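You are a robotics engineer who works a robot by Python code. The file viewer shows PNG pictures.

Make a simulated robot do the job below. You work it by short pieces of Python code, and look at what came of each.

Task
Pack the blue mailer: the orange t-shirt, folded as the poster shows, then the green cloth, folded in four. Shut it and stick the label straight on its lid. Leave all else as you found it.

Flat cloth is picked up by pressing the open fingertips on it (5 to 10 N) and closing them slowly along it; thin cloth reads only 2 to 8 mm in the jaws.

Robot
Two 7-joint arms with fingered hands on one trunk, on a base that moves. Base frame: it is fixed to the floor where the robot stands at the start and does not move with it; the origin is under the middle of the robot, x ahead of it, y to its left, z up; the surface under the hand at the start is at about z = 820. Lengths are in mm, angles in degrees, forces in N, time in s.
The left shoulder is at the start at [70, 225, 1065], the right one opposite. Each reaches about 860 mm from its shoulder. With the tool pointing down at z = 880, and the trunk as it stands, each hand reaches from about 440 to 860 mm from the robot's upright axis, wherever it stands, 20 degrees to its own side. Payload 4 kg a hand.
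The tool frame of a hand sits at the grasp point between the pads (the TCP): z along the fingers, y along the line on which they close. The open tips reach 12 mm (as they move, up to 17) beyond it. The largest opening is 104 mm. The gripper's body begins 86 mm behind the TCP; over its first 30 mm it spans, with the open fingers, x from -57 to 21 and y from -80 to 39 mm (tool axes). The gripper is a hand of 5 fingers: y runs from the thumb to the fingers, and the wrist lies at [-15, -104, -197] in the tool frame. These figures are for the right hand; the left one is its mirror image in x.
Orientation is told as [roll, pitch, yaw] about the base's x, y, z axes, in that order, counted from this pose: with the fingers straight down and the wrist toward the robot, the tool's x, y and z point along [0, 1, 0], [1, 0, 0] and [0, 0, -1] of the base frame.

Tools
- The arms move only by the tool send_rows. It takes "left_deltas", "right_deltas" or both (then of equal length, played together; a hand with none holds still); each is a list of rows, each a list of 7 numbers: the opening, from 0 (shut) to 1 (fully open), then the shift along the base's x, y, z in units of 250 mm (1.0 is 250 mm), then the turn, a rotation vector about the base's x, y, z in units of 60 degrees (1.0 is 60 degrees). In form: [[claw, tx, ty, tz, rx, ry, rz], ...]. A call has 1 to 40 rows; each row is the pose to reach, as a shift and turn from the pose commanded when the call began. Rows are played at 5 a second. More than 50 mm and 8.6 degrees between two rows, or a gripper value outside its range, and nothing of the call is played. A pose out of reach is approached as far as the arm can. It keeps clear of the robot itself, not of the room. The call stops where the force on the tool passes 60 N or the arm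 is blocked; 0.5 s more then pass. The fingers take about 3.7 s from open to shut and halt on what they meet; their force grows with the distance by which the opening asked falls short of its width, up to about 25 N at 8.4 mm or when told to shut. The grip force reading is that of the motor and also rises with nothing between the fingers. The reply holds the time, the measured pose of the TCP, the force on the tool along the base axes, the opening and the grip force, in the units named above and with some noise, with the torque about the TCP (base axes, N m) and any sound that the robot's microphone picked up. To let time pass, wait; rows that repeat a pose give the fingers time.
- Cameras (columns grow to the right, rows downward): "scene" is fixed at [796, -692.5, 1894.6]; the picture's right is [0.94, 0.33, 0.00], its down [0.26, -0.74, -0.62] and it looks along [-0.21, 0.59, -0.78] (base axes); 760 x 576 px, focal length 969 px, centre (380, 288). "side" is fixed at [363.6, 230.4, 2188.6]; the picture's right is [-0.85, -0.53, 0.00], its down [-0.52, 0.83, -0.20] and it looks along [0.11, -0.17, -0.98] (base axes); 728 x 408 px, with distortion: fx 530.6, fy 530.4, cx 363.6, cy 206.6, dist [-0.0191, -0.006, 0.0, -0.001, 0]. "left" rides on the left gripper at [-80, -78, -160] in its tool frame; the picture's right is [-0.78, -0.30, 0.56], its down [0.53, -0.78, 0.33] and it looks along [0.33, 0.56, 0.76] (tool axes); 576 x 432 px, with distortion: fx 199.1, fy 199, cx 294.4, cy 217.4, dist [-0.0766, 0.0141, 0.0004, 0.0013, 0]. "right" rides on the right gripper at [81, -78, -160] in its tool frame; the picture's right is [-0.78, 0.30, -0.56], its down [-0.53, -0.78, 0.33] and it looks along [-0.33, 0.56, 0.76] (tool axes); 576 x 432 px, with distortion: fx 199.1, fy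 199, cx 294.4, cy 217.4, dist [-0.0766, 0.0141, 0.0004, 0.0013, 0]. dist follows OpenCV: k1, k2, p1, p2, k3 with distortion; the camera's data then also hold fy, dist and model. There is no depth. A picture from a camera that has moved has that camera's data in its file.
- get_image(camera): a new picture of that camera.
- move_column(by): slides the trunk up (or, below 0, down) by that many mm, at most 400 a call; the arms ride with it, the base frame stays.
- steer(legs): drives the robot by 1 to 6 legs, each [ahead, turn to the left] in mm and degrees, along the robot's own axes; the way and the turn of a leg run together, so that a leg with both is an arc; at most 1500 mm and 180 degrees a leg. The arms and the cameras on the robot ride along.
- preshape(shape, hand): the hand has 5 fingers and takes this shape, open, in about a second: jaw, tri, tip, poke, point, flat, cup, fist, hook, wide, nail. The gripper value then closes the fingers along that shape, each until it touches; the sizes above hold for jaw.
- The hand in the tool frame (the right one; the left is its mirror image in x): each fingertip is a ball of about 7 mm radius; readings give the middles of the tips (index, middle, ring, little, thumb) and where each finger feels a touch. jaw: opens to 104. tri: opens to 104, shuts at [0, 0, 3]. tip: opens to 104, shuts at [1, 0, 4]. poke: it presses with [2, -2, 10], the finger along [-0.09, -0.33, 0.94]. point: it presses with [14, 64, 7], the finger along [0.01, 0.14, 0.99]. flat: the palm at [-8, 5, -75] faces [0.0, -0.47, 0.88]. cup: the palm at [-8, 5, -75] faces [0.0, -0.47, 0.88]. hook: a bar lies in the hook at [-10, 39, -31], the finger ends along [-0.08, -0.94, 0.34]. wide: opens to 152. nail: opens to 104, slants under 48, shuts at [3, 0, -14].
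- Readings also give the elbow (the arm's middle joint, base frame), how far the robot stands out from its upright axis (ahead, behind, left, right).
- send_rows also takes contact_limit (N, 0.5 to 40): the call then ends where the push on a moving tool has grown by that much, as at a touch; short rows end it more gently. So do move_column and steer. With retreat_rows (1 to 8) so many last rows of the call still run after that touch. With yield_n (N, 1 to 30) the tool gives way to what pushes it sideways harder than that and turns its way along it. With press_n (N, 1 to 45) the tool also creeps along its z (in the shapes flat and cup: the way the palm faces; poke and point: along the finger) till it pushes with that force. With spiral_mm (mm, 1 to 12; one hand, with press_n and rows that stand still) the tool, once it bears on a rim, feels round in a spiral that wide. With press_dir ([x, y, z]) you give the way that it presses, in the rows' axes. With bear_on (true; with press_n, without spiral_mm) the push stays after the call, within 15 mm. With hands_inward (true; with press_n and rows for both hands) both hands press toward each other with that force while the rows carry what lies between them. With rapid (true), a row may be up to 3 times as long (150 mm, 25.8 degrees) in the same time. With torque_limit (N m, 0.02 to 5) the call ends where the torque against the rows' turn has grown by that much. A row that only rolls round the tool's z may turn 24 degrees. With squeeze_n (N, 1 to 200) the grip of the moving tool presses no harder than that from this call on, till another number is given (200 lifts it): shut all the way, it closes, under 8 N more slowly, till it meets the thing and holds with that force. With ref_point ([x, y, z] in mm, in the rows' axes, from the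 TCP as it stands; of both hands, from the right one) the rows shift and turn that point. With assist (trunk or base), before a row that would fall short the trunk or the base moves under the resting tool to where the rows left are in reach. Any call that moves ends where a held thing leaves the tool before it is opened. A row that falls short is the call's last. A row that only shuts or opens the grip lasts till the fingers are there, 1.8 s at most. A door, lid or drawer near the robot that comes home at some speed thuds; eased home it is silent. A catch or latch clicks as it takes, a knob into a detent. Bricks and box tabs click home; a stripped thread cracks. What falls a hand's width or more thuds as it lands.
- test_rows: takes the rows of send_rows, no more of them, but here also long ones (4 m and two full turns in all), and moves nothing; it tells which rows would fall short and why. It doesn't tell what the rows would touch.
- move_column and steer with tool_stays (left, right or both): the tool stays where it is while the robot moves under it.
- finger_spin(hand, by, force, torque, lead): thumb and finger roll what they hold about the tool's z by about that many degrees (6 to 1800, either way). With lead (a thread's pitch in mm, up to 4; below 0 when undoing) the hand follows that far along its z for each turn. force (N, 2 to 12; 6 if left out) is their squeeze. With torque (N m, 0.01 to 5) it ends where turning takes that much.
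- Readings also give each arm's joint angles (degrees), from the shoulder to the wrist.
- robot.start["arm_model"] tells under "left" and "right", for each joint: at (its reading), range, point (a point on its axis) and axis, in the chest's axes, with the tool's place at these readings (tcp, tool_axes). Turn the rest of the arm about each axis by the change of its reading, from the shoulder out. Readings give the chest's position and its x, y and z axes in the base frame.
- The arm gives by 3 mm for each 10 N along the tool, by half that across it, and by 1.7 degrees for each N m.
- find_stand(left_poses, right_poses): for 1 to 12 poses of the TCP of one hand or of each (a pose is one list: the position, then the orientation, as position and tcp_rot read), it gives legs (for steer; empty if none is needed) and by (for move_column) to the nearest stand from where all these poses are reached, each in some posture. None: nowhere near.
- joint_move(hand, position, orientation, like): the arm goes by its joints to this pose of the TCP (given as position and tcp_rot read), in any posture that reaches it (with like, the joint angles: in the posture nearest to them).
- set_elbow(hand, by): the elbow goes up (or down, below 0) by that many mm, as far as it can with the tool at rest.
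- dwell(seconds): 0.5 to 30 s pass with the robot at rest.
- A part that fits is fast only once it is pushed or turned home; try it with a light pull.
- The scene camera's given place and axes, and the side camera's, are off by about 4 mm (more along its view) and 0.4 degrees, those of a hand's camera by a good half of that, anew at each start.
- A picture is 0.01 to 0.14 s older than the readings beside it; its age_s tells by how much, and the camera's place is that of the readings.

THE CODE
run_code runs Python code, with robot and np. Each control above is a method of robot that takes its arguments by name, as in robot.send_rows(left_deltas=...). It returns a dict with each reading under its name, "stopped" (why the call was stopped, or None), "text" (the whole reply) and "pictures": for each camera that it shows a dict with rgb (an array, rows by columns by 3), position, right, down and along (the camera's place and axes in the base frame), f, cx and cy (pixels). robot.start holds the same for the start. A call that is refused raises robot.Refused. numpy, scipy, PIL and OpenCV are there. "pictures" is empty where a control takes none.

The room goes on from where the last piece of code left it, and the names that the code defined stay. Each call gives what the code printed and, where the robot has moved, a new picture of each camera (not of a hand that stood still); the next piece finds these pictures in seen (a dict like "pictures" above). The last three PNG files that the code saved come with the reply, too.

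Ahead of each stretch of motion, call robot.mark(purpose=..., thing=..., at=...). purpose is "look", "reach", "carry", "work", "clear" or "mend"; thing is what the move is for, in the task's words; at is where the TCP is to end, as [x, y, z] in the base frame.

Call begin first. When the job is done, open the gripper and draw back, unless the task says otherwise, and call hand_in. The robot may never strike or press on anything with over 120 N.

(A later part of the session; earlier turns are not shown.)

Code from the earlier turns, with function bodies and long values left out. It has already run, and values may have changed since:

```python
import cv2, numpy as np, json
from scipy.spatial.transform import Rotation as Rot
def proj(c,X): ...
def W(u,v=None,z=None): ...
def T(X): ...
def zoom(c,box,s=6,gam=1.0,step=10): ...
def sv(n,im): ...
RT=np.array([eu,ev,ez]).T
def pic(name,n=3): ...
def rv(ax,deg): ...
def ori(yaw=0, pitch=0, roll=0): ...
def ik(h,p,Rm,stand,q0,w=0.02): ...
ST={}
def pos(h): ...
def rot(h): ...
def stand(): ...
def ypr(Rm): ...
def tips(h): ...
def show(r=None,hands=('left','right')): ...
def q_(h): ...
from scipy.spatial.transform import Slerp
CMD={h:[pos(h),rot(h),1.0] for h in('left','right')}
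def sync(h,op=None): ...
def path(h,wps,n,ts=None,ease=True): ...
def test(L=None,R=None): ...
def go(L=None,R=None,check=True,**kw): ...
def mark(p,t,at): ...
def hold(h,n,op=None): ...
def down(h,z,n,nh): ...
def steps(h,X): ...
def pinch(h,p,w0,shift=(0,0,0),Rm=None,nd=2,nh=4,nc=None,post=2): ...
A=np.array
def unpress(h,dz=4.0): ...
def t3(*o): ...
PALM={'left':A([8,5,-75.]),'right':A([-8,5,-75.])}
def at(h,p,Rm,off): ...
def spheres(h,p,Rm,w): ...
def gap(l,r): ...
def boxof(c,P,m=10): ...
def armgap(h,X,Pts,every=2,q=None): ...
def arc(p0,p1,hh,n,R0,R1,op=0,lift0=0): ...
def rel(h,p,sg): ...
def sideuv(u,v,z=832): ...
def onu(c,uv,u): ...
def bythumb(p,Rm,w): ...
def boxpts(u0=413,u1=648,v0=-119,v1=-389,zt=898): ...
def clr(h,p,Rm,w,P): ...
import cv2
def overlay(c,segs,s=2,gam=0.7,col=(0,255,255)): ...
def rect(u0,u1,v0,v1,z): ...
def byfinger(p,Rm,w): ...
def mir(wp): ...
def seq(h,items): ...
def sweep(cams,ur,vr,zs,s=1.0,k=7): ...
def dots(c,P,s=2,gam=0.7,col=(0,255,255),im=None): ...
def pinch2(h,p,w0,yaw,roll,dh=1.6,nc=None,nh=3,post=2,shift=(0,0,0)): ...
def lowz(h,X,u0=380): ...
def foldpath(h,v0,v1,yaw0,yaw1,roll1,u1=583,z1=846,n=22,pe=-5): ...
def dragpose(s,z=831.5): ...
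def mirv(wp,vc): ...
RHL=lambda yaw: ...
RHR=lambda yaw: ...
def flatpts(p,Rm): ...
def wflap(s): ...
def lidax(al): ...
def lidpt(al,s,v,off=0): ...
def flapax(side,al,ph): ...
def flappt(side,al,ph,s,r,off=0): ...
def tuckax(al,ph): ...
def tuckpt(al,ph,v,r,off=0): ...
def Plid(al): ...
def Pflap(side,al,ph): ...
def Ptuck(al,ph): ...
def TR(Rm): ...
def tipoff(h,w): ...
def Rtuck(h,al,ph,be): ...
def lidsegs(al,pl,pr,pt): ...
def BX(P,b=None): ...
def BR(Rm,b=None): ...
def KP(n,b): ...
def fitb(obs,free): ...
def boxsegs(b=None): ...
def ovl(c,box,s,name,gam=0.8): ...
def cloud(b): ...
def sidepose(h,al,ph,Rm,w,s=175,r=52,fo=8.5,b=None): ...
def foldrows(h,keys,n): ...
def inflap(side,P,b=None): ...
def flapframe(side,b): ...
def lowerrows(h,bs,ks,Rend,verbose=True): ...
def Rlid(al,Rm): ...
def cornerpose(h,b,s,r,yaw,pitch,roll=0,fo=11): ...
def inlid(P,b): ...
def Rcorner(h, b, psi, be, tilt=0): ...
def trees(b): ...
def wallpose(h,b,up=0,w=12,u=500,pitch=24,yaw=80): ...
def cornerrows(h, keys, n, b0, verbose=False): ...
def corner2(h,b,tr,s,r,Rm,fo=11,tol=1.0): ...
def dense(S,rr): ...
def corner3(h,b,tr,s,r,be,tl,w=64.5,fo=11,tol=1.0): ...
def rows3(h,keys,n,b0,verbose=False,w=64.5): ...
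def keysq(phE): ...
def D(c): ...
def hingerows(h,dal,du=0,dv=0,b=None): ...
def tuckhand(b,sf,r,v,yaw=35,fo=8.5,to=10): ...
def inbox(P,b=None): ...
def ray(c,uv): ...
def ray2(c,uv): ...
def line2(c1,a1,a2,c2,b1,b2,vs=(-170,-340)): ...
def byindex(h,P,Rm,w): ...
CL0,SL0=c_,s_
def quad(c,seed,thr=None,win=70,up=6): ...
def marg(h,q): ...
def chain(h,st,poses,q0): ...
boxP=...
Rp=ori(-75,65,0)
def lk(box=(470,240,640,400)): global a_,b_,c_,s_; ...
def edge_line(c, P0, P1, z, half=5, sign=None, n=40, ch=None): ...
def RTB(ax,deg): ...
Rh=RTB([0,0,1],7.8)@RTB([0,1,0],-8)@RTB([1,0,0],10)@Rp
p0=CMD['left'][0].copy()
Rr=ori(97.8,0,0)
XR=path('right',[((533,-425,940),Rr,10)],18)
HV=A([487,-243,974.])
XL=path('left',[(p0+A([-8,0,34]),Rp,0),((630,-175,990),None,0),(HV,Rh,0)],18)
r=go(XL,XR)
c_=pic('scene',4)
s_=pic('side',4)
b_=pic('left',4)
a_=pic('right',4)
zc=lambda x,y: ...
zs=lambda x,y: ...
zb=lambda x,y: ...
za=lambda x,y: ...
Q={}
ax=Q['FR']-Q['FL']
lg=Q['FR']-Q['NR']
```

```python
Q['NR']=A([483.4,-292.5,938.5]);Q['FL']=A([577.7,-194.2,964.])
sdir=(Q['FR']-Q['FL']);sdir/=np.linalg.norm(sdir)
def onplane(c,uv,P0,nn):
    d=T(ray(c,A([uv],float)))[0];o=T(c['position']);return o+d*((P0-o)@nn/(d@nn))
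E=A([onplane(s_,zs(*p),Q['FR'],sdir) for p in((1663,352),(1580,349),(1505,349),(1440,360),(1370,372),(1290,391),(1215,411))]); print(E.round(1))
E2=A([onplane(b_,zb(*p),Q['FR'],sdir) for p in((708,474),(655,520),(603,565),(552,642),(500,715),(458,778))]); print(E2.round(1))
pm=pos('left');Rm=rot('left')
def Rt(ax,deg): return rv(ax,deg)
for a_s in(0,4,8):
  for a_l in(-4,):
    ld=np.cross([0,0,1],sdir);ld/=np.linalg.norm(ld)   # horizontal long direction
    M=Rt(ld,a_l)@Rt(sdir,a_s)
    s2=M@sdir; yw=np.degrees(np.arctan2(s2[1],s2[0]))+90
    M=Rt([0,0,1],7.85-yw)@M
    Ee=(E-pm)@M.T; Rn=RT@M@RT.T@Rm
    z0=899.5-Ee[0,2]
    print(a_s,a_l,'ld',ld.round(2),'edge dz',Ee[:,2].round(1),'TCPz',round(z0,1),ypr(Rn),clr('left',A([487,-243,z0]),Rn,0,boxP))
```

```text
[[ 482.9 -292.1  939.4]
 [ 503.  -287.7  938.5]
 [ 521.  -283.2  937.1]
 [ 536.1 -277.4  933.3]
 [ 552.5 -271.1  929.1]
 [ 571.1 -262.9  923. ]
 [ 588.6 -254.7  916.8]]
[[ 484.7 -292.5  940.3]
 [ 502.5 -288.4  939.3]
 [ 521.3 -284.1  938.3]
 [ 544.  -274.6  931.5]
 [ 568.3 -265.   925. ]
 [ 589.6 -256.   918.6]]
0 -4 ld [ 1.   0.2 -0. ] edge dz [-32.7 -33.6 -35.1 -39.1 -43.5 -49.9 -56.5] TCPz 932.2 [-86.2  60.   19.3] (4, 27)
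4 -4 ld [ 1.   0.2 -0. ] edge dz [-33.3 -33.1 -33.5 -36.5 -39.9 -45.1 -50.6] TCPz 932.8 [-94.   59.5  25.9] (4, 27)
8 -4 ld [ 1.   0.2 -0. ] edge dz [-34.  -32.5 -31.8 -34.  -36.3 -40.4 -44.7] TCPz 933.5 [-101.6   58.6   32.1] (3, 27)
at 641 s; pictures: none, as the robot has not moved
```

```python
LC=A([Q['NR'],Q['FR'],Q['FL'],Q['NR']-76.5*sdir])
def landpose(a_s,a_l,cen=None,zl=899.5):
    M=Rt(ld,a_l)@Rt(sdir,a_s)
    C=(LC-pm)@M.T; ch=C[1]-C[0]
    M=Rt([0,0,1],7.85-np.degrees(np.arctan2(ch[1],ch[0])))@M
    C=(LC-pm)@M.T; Ee=(E-pm)@M.T
    mid=BX(A([530.5,-254-38.2,zl]))
    p=mid-(C[0]+C[1])/2
    return p,RT@M@RT.T@Rm,C+p,Ee+p
for a_s,a_l in((12,-3),(14.5,-3),(14.5,0),(16,-3)):
    p,Rn,C,Ee=landpose(a_s,a_l)
    q,e,pts=ik('left',p,Rn,stand(),q_('left'))
    print(a_s,a_l,p.round(1),ypr(Rn),clr('left',p,Rn,0,boxP),'edge z',Ee[:,2].round(1),'q',q.round(),round(e,1),'elbow',pts[3].round()); print(C.round(1).tolist())
    S,rr=spheres('left',p,Rn,0); print('  cam',S[28].round(),'wrist',S[23].round())
```

```text
12 -3 [ 491.1 -258.5  937.4] [-109.7   56.4   37.1] (8, 27) edge z [901.9 904.5 906.2 905.1 903.8 901.  897.8] q [ 10.  49. -26. 112. -34.  50.  69.] 0.0 elbow [182. 107. 931.]
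[[485.7, -308.1, 901.1], [598.8, -292.5, 897.9], [591.9, -229.0, 941.9], [478.9, -245.5, 944.4]]
  cam [ 376. -102.  916.] wrist [456. -38. 943.]
14.5 -3 [ 489.8 -258.7  935.7] [-112.4   55.5   40.3] (6, 27) edge z [899.8 903.2 905.6 905.  904.4 902.3 899.9] q [  9.  49. -25. 112. -34.  50.  67.] 0.0 elbow [180. 106. 930.]
[[485.7, -308.1, 899.0], [598.9, -292.5, 900.0], [590.4, -229.2, 943.9], [477.3, -245.7, 942.3]]
  cam [ 376. -102.  911.] wrist [455. -38. 941.]
14.5 0 [ 490.1 -260.6  938.2] [-110.3   52.8   37.9] (13, 27) edge z [899.8 903.  905.4 904.8 904.2 902.3 899.9] q [ 11.  51. -27. 114. -37.  48.  70.] 0.0 elbow [185. 113. 939.]
[[485.7, -308.1, 899.0], [598.9, -292.5, 900.0], [590.7, -231.6, 947.2], [477.6, -248.0, 945.5]]
  cam [ 376. -103.  922.] wrist [455. -41. 955.]
16 -3 [ 489.  -258.8  934.7] [-113.9   54.8   42.2] (5, 27) edge z [898.5 902.3 905.1 904.9 904.7 903.1 901.1] q [  9.  49. -25. 112. -35.  51.  66.] 0.0 elbow [179. 105. 929.]
[[485.7, -308.1, 897.8], [598.8, -292.5, 901.2], [589.4, -229.3, 945.1], [476.4, -245.8, 941.1]]
  cam [ 375. -102.  908.] wrist [454. -38. 940.]
at 641 s; pictures: none, as the robot has not moved
```

```python
p,Rn,C,Ee=landpose(14,-3)
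off=CMD['left'][0]-pm; print(off.round(1))
Rn_c=Rn@Rm.T@CMD['left'][1]
PL=p+off
X=path('left',[((PL+CMD['left'][0])/2+A([0,0,12]),Slerp([0,1],Rot.from_matrix([CMD['left'][1],Rn_c]))(0.65).as_matrix(),0),(PL+A([0,0,7]),Rn_c,0)],10)
# lowest label corner on the way
for P_,R_,_ in X:
    M=RT.T@R_@CMD['left'][1].T@RT; print(round((((LC-pm)@M.T)+P_-off)[:,2].min(),1),clr('left',P_-off,R_,0,boxP)[0],end=' | ')
mark('carry','label',PL)
r=go(L=X); print(r['text'][:520])
def lk2():
    global c_,s_,b_,a_
    c_=pic('scene',4); s_=pic('side',4); b_=pic('left',4); a_=pic('right',4)
    sv('a.png',np.hstack([zoom(c_,(325,310,485,460),6,0.8),zoom(s_,(310,110,410,200),10,0.8)]))
    sv('c.png',np.hstack([zoom(b_,(200,160,400,340),5,0.7),zoom(a_,(220,110,420,290),5,0.7)]))
lk2()
```

```text
[ 1.6  0.1 -1.5]
918.0 53 | 919.5 52 | 921.0 50 | 922.2 48 | 923.0 45 | 923.3 41 | 921.6 36 | 916.4 28 | 910.7 20 | 906.4 14 | test: every row is in reach
t 643.8 stopped: None
  > left_touch: [[-5.8, -0.4, 4.1], [10.9, -0.7, 3.1], [27.0, -2.0, 0.2], -, [0.0, -0.2, 2.9]]
  > left joints allow a turn about the tool's z of: [180.0, -100.0]
stand [  81.7 -368.9    2.9 1147. ]
left [ 490.5 -258.8  942.6] ypr [-112.    55.6   39.8] F [-0.3 -1.   0.6] w 0.0 g 8.0 elbow [180. 104. 928.] q [  9.  49. -24. 113. -36.  50.  69.]
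t: 643.8
left_position: [544.0, -107.9, 942.6]
left_tcp_rot: [39.8, -55.6, -95.4]
left_contact_force: [0.0, -1.0, 0.6]
left_ft_torque: [0.0, 0.1, 0.06]
left_gripper_width: 0.0
left_grip_force: 8.0
left_shape: jaw
left_fingertips: [[-6.3, 4.7, 4.7], [11.2, 5.1, 3.7], [28.1, 3.9, -0.7], [43.4, 2.3, -12.8], [-0.2, -5.8, 3.0]]
left_touch: [[-5.8, -0.4, 4.1], [10.9, -0.7, 3.1], [27.0, -2.0, 0.2], -, [0.0, -0.2, 2.9]]
left_joint angles: [8.9, 48.6, -24.1, 112.9, -35.7, 50.5, 69.3]
left_elbow: [143.0, 151.0, 928.0]
right_
at 644 s; pictures: scene, left, side, a.png, c.png
```

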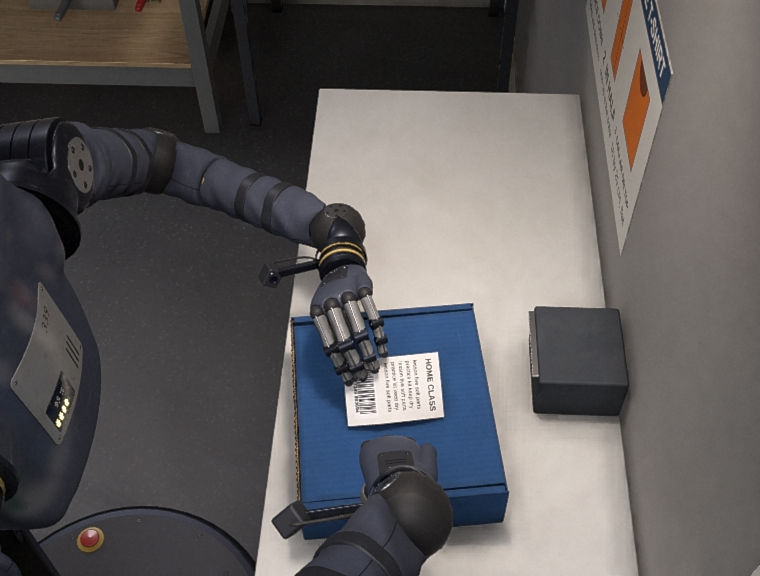

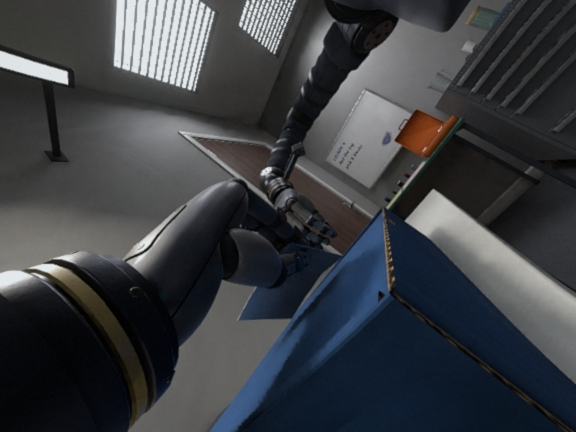

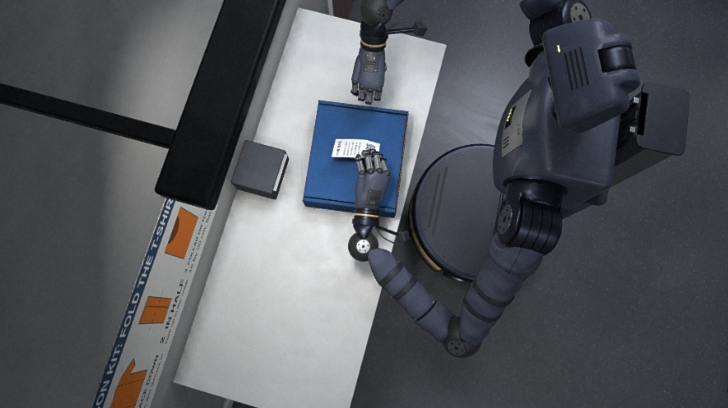

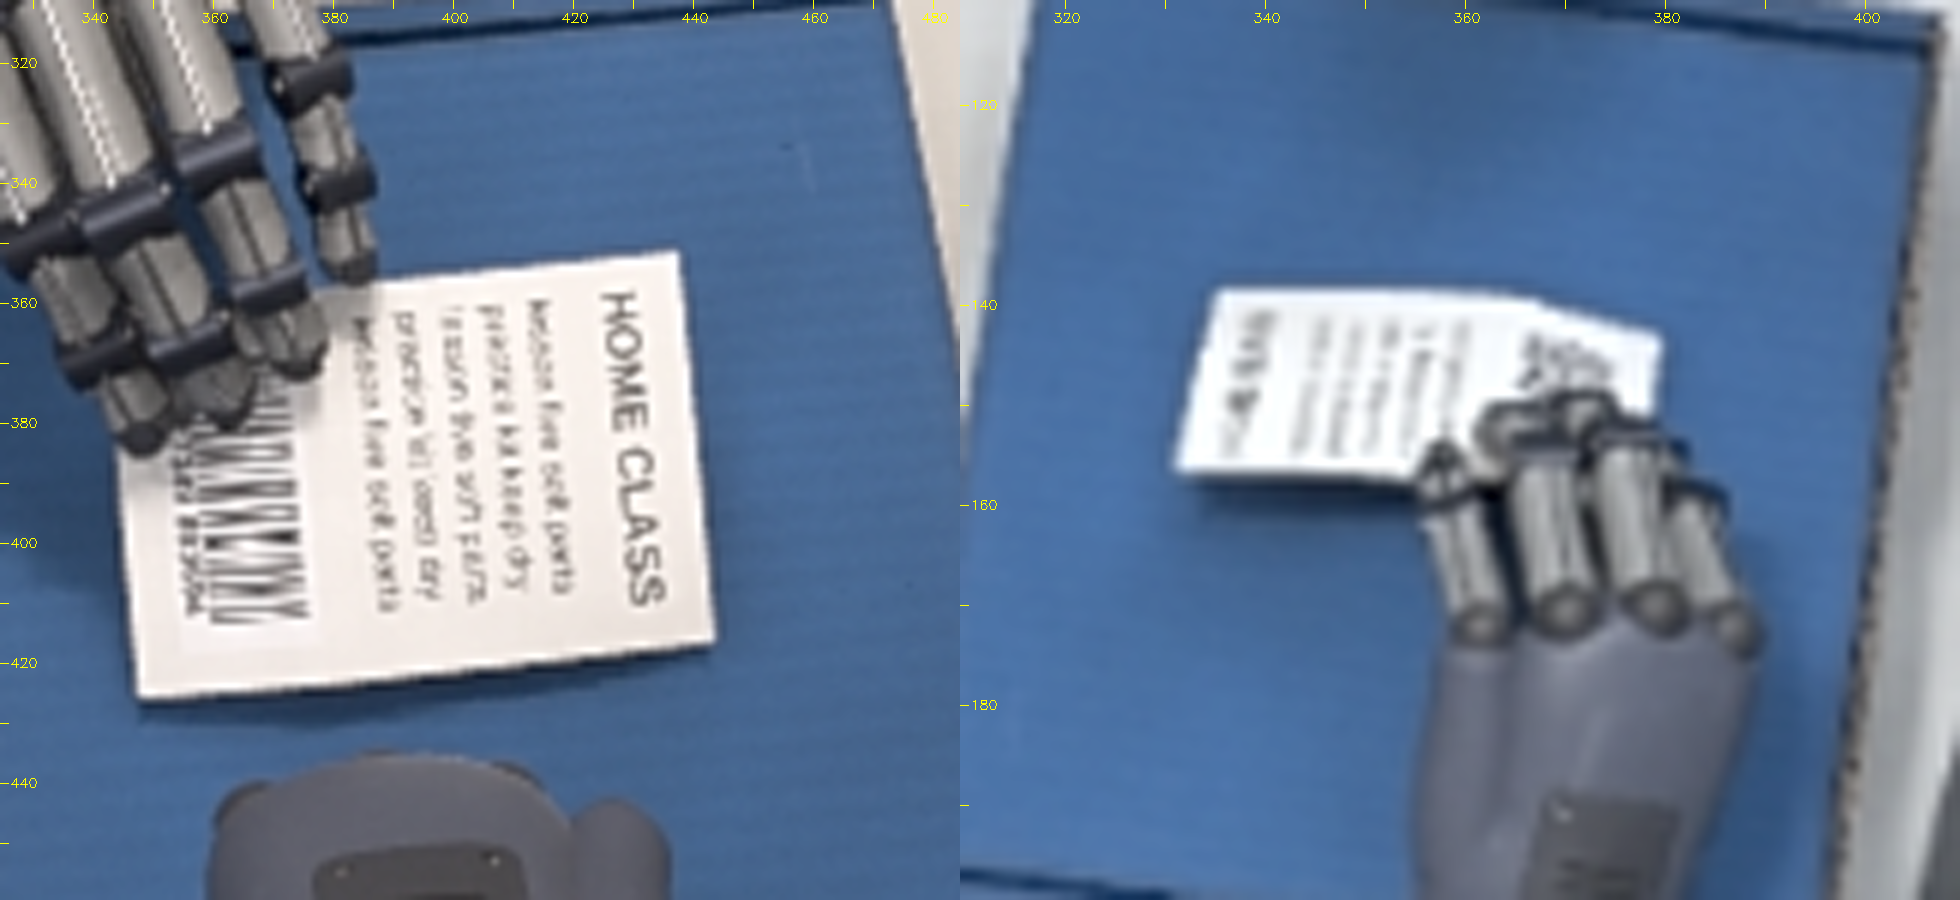

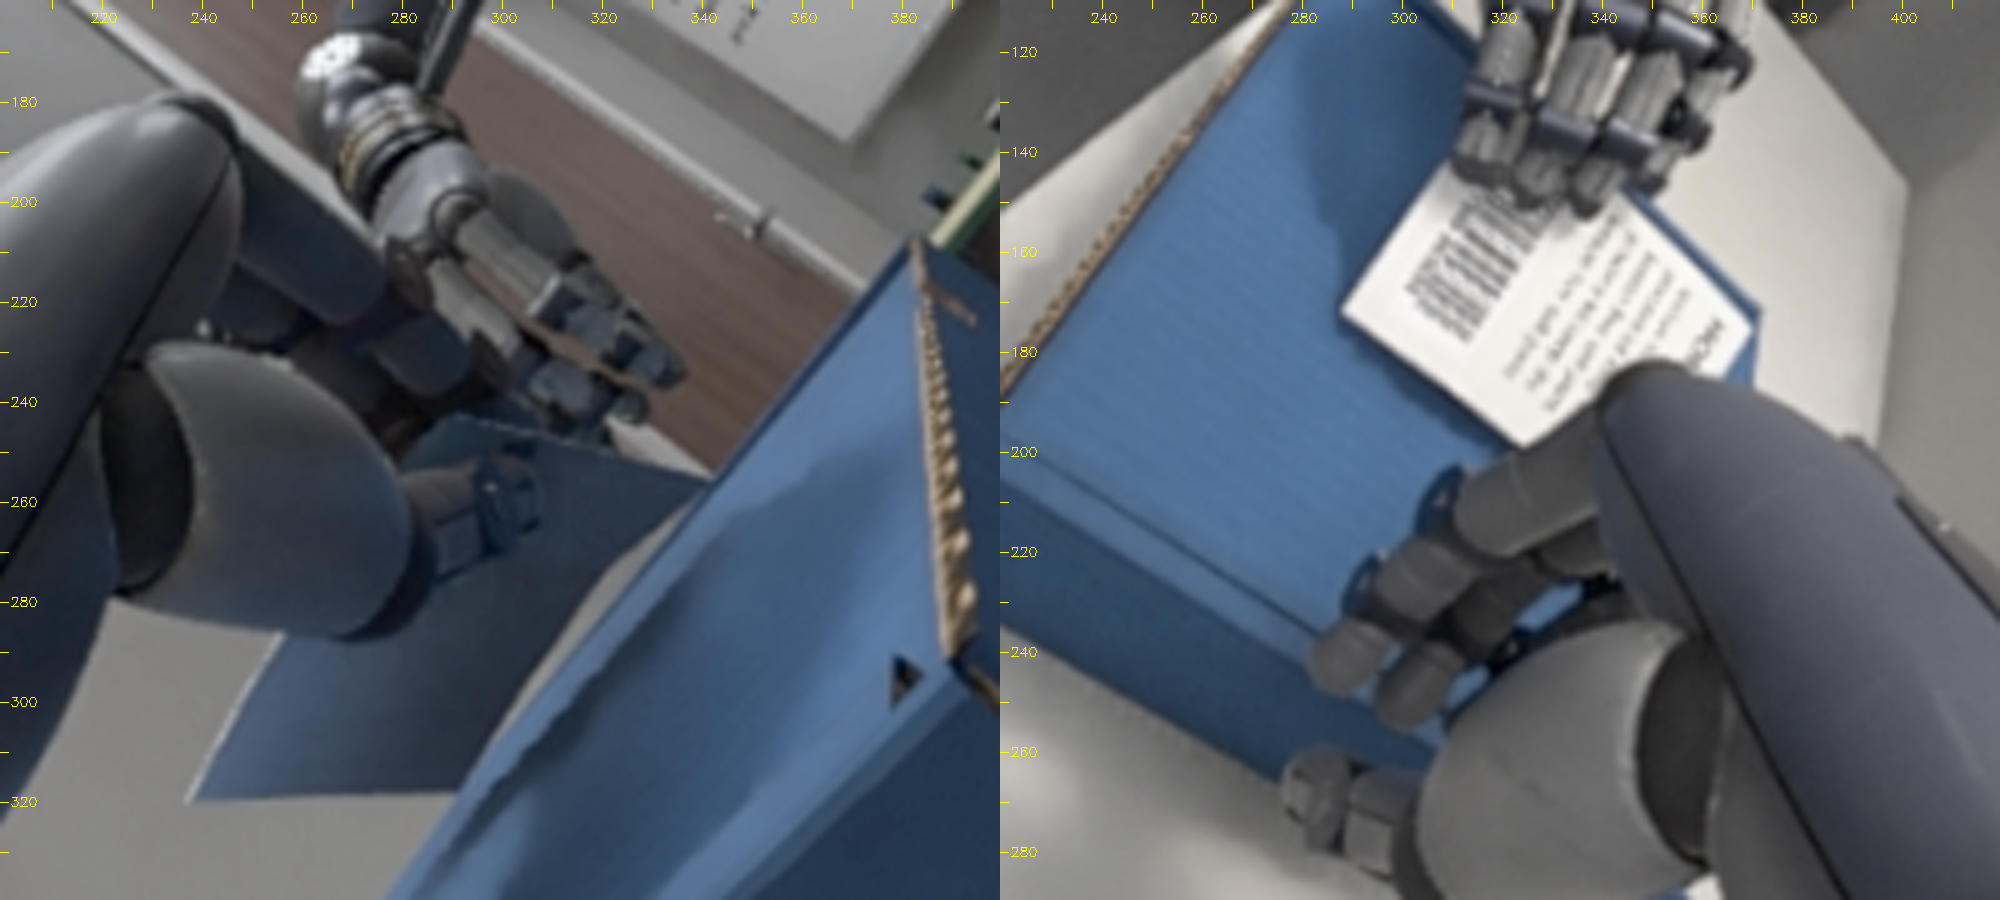

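```python
zc=lambda x,y:(325+x/6-.5,310+y/6-.5); za=lambda x,y:(220+(x-1000)/5-.5,110+y/5-.5)
Q['NR']=t3((c_,zc(137,698)),(s_,zs(1663,337)))
t3((c_,zc(137,698)),(s_,zs(1663,337)),(a_,za(1340,311)))
Q['FL']=t3((c_,zc(679,249)),(s_,zs(1174,472)))
Q['FR']=t3((c_,zc(716,641)),(s_,zs(1218,288)))
ax=Q['FR']-Q['FL']; print('short edge',np.linalg.norm(ax),'tilt',np.degrees(np.arcsin(-ax[2]/np.linalg.norm(ax))),'yaw',np.degrees(np.arctan2(ax[1],ax[0]))+90)
lg=Q['FR']-Q['NR']; print('long chord',np.linalg.norm(lg),lg,'yaw',np.degrees(np.arctan2(lg[1],lg[0])))
sdir=ax/np.linalg.norm(ax)
E=A([onplane(s_,zs(*p),Q['FR'],sdir) for p in((1663,337),(1595,316),(1530,298),(1450,291),(1370,289),(1290,288),(1218,288))]); print(E.round(1))
# lid height from the front corners and the rear edge
print(ST['right_fingertips'], pos('right'), CMD['right'][0])
eu=A([np.cos(np.radians(7.85)),np.sin(np.radians(7.85)),0]); ev=A([-eu[1],eu[0],0])
NRl=Q['NR']-[0,0,6]
for s0 in(20,30,40,50):
  for pit in(0,5):
    Rr=ori(97.85,pit,0)
    ct=NRl+eu*s0-sdir*9+A([0,0,3]); nrm=np.cross(sdir,eu); nrm*=np.sign(nrm[2])
    tip=ct+7*nrm
    pr=at('right',tip,Rr,A([5.7,12.5,4]))
    print(s0,pit,pr.round(1),gap((pos('left')-[0,0,6],rot('left'),0),(pr,Rr,12)),gap((pos('left')-[0,0,6],rot('left'),0),(pr+[0,0,15],Rr,12)),gap((pos('left')-[0,0,6],rot('left'),14),(pr-[0,0,6],Rr,12)))
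```

```text
[ 486.3 -307.5  904.2] [0.3, 0.3]
[ 486.  -307.4  904.6] [0.6, 0.1, 0.5]
[ 589.9 -227.7  949. ] [0.3, 0.3]
[ 599.1 -290.   904.2] [0.5, 0.5]
short edge 77.29530275390744 tilt 35.36670620193603 yaw 8.458513351549826
long chord 114.20458787796379 [112.9  17.4   0.1] yaw 8.785157613355253
[[ 485.9 -307.3  904.8]
 [ 503.8 -307.   908.1]
 [ 520.7 -306.4  910.8]
 [ 540.8 -303.   910.2]
 [ 560.7 -298.7  908.4]
 [ 580.7 -294.3  906.3]
 [ 598.6 -290.1  904.2]]
[[6.3, 11.8, 3.2], [-10.6, 12.8, 3.8], [-27.0, 13.4, 0.0], [-42.1, 15.5, -11.9], [-0.3, -12.7, 3.1]] [ 531.6 -425.   940.7] [ 533. -425.  940.]
20 0 [ 512.9 -313.1  916.1] (np.float64(0.5), 10, 7) (np.float64(8.0), 6, 2) (np.float64(-7.8), 5, 2)
20 5 [ 512.9 -313.4  915. ] (np.float64(5.0), 10, 7) (np.float64(11.6), 5, 1) (np.float64(-3.4), 5, 2)
30 0 [ 522.8 -311.7  916.1] (np.float64(1.2), 10, 2) (np.float64(9.2), 11, 2) (np.float64(-2.9), 5, 2)
30 5 [ 522.9 -312.   915. ] (np.float64(5.6), 10, 2) (np.float64(13.2), 5, 1) (np.float64(0.3), 5, 2)
40 0 [ 532.7 -310.4  916.1] (np.float64(0.7), 10, 2) (np.float64(9.3), 10, 2) (np.float64(-1.6), 10, 2)
40 5 [ 532.8 -310.7  915. ] (np.float64(5.2), 10, 2) (np.float64(13.5), 10, 2) (np.float64(1.5), 10, 2)
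50 0 [ 542.6 -309.   916.1] (np.float64(5.1), 10, 2) (np.float64(12.4), 10, 2) (np.float64(4.2), 10, 2)
50 5 [ 542.7 -309.3  915. ] (np.float64(8.8), 10, 2) (np.float64(16.3), 10, 2) (np.float64(6.5), 10, 2)
at 644 s; pictures: none, as the robot has not moved
```

```python
mark('reach','label',(535,-385,915))
r=robot.preshape(shape='flat',hand='right'); show(r,['right'])
print(ST['right_fingertips']); print(tips('right').round(1)); print(PALM)
sync('right',ST['right_gripper_width']/104); print(CMD['right'][2])
```

```text
t 644.7 stopped: None
  > left_touch: [[-5.8, 0.1, 3.3], [11.0, -0.3, 3.0], [27.7, -1.9, 0.3], -, [0.3, -1.0, 2.6]]
stand [  81.6 -369.     2.9 1147. ]
right [ 531.6 -424.9  940.9] ypr [98.   0.1 -0.1] F [-1.7  0.9  0.2] w 96.0 g 0.0 elbow [ 413. -766. 1272.] q [ 120.   37. -131.  109.  -37.   37.  121.]
[[12.2, 92.4, -20.3], [-10.8, 102.9, -15.8], [-33.1, 94.2, -18.3], [-55.5, 69.2, -29.8], [45.8, 53.0, -45.4]]
[[ 506.6 -335.1  961.3]
 [ 527.9 -321.5  956.9]
 [ 551.2 -327.   959.4]
 [ 576.9 -348.7  970.9]
 [ 478.8 -378.9  986.3]]
{'left': array([  8.,   5., -75.]), 'right': array([ -8.,   5., -75.])}
0.9230769230769231
at 645 s; pictures: scene, right, side
```

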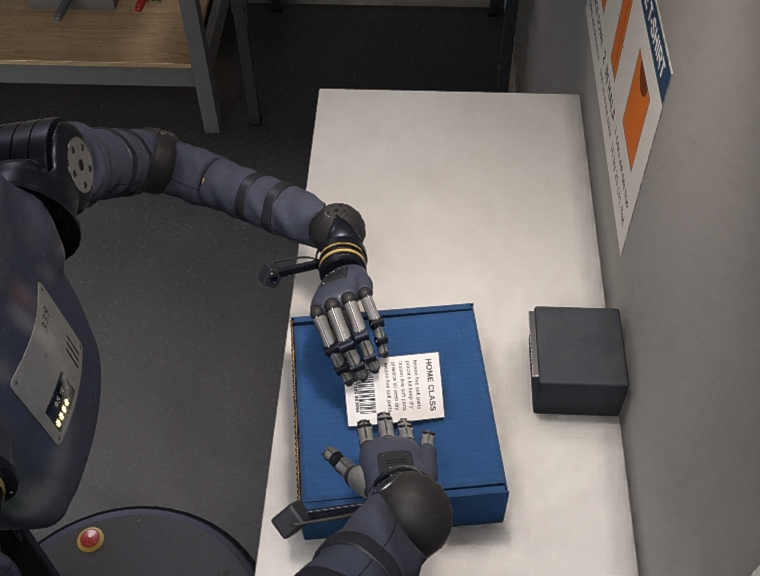

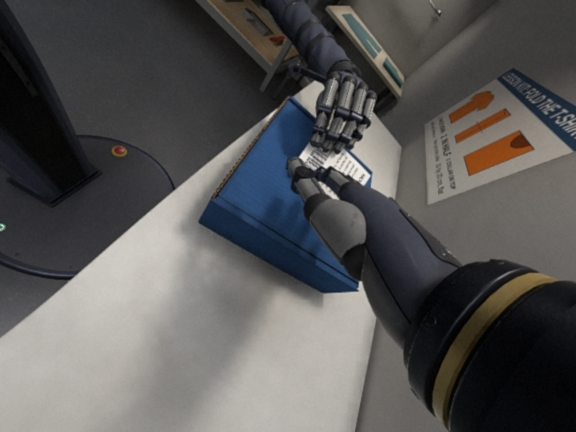

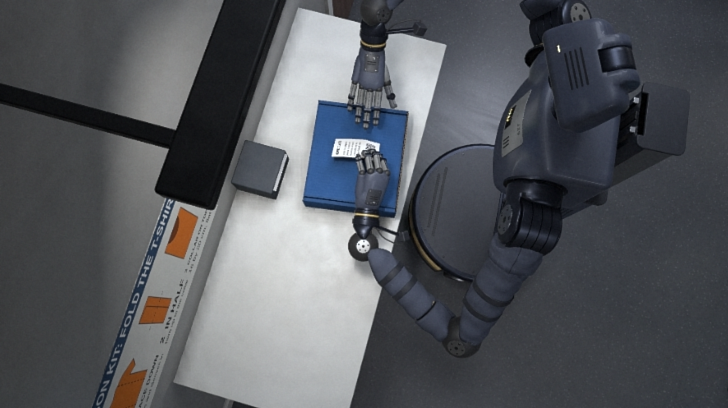

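```python
CMD['right'][2]=1.0
c_=pic('scene',4); s_=pic('side',4)
tp=tips('right')
im1=dots(c_,tp,s=7,gam=0.7,col=(255,0,0))[7*370:7*490,7*315:7*455]
im2=dots(s_,tp,s=12,gam=0.7,col=(255,0,0))[12*95:12*165,12*330:12*410]
sv('c.png',np.hstack([im1,im2]))
FT=A(ST['right_fingertips'])
def flat2(pit,along=eu):
    R0_=ori(97.85,pit,0); d=T(R0_@(FT[1]-FT[0])); 
    M=Rt([0,0,1],np.degrees(np.arctan2(along[1],along[0])-np.arctan2(d[1],d[0])))
    d=M@d; M=Rt(np.cross(d,[0,0,1])/np.linalg.norm(np.cross(d,[0,0,1])),-np.degrees(np.arcsin(d[2]/np.linalg.norm(d))))@M
    return RT@M@RT.T@R0_
Rf=flat2(5); print(ypr(Rf),T((FT-FT[1])@Rf.T).round(1))
edge0=(Q['NR']+Q['FR'])/2; edge0[2]=899
tipM=edge0+eu*(52-57)+ev*8+A([0,0,14.1])
pf=at('right',tipM,Rf,FT[1]); print(pf.round(1),(pf+T(FT@Rf.T)).round(1))
print(ik('right',pf,Rf,stand(),q_('right'))[:2])
```

```text
[73.4  8.4 -7.3] [[-25.4  -3.5   0. ]
 [  0.    0.    0. ]
 [ 18.2 -15.2   4. ]
 [ 30.5 -46.8  14.5]
 [-72.4 -33.3  14.7]]
[ 500.  -384.3  881.3] [[ 511.2 -295.   913.1]
 [ 536.6 -291.5  913.1]
 [ 554.9 -306.7  917.1]
 [ 567.1 -338.3  927.6]
 [ 464.2 -324.9  927.8]]
(array([ 122.5,   26.1, -147. ,  128.8,   -5.2,  -17.5,  104.3]), np.float64(0.021988305316003636))
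at 645 s; pictures: c.png
```

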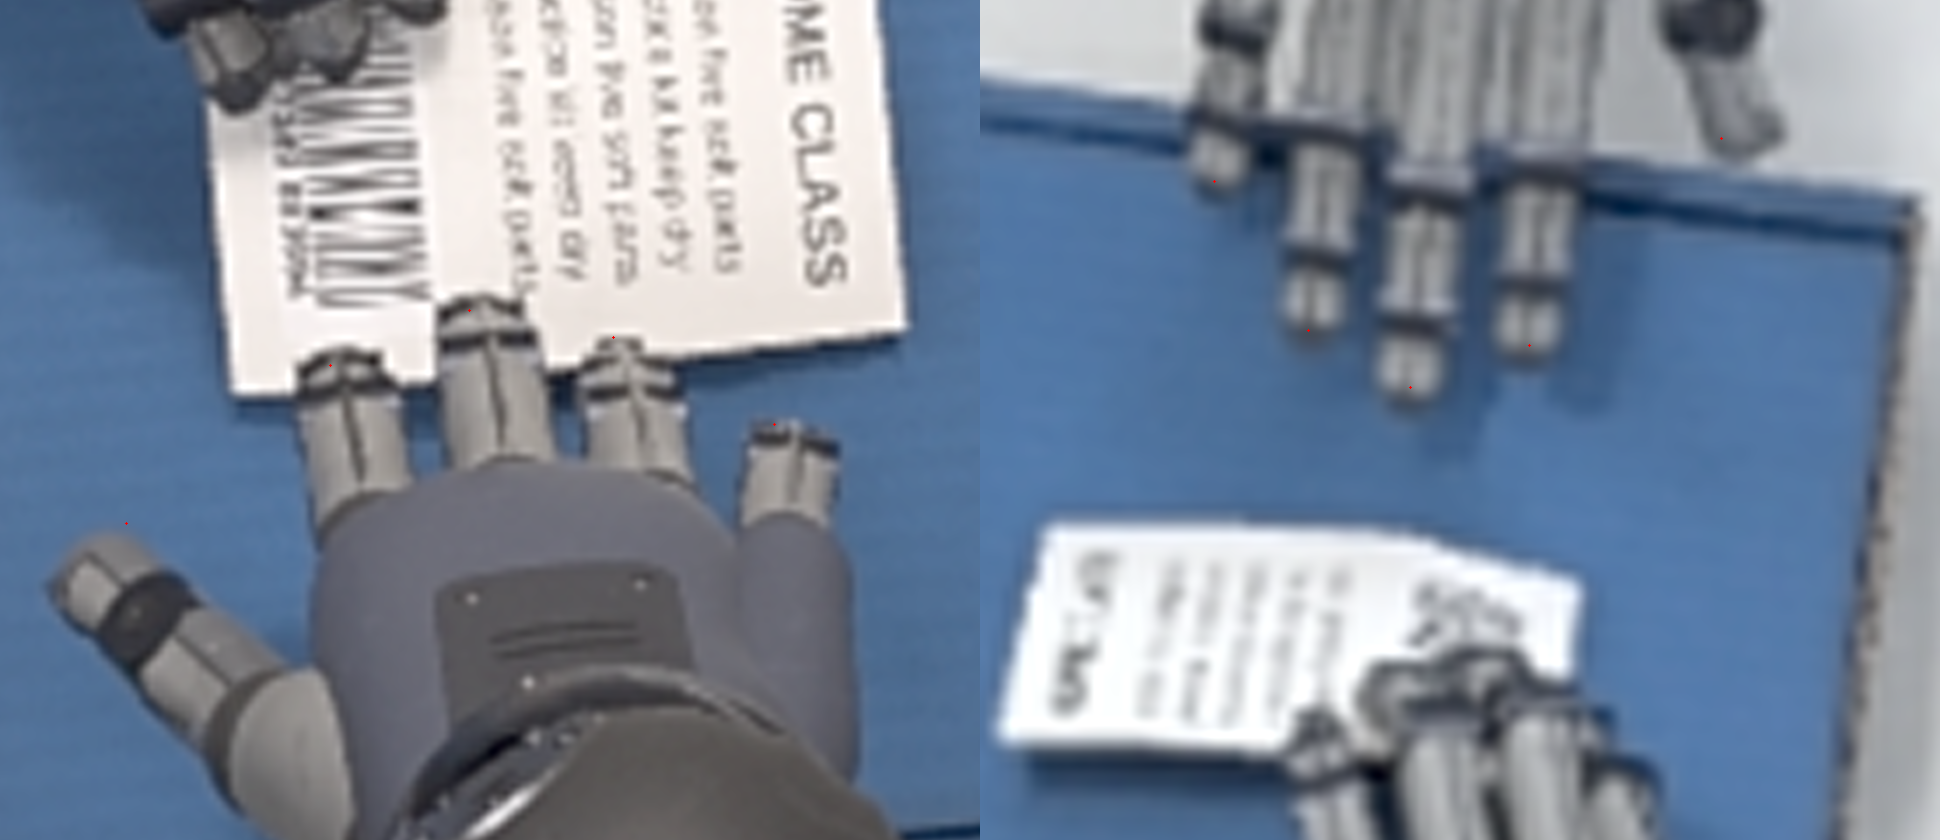

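```python
Pc,Rc=CMD['left'][0].copy(),CMD['left'][1]
def rigid(P,R_,M,piv,sh): return piv+M@(P-piv)+sh, RT@M@RT.T@R_
mid=(Q['NR']+Q['FR'])/2
P1,R1=rigid(Pc,Rc,Rt([0,0,1],-0.8),mid,A([0,0,-6.0]))
P2,R2=rigid(P1,R1,Rt(sdir,-7),Q['NR']-[0,0,6],A([0,0,-0.5]))
print(P1.round(1),P2.round(1),clr('left',P2-off,R2,0,boxP))
XL=path('left',[(P1,R1,0),(P2,R2,0)],10,ts=[1,2])
offR=A([1.4,0,-0.8])
tipM=edge0+eu*(52-57)+ev*11+A([0,0,14.1]); pf=at('right',tipM,Rf,FT[1])
XR=path('right',[(pf+offR+A([2,-12,26]),Rf,104),(pf+offR+A([0,0,6]),Rf,104)],10)
print(steps('right',XR))
mark('carry','label',P2)
r=go(XL,XR); print(r['text'][:420])
lk2(); print(tips('right').round(1))
```

```text
[ 492.3 -257.8  935.5] [ 492.3 -256.8  933.7] (7, 27)
(np.float64(12.5), np.float64(4.0))
test: every row is in reach
t 649.8 stopped: None
  > left_touch: [[-6.1, 1.5, 3.9], [10.2, -0.7, 2.6], [26.0, -2.3, 0.6], -, [0.6, 0.4, 2.9]]
  > left joints allow a turn about the tool's z of: [190.0, -90.0]
  > right joints allow a turn about the tool's z of: [20.0, -360.0]
stand [  81.5 -369.1    2.9 1146.9]
left [ 490.8 -256.8  934.9] ypr [-100.3   58.    30. ] F [-0.5 -0.   1.2] w 0.0 g 8.0 elbow [170. 108. 932.] q [  6.  50. -24. 114. -35.  46.  72.]
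right [ 500.2 -381.6  886.4] ypr [73.1  8.  -7.1] F [-1.4 -0.3  0.4] w 0.0 g 0.1 elbow [ 306. -688.  865.] q [  23.   20.  -29.  129. -132.   88.  162.]
t: 649.8
left_position: [543.7, -105.9, 934.9]
left_tcp_rot: [30.0, -58.0, -83.7]
left_contact_force: [-0.5, -0.2, 1.2]
left_ft_torque: [0.02, -0.01, 0.16]
left_gripper_width: 0.0
left_grip_force: 8.0
left_shape: jaw
left_fingertips: [[-5.5, 5.3, 4.5], [9.6, 5.1, 4.3], [28.1, 3.9, -0.7], [43.4, 2.3, -12.8], [-0.2, -5.8, 3.0]]
left_touch: [[-6.1, 1.5, 3.9], [10.2, -0.7, 2.6], [26.0, -2.3, 0.6], -, [0.6, 0.4, 2.9]]
lef
[[ 512.2 -288.8  922.7]
 [ 538.5 -286.3  921.1]
 [ 555.4 -302.5  927.5]
 [ 568.  -331.   939.2]
 [ 471.9 -319.8  935. ]]
at 650 s; pictures: scene, right, left, side, a.png, c.png
```

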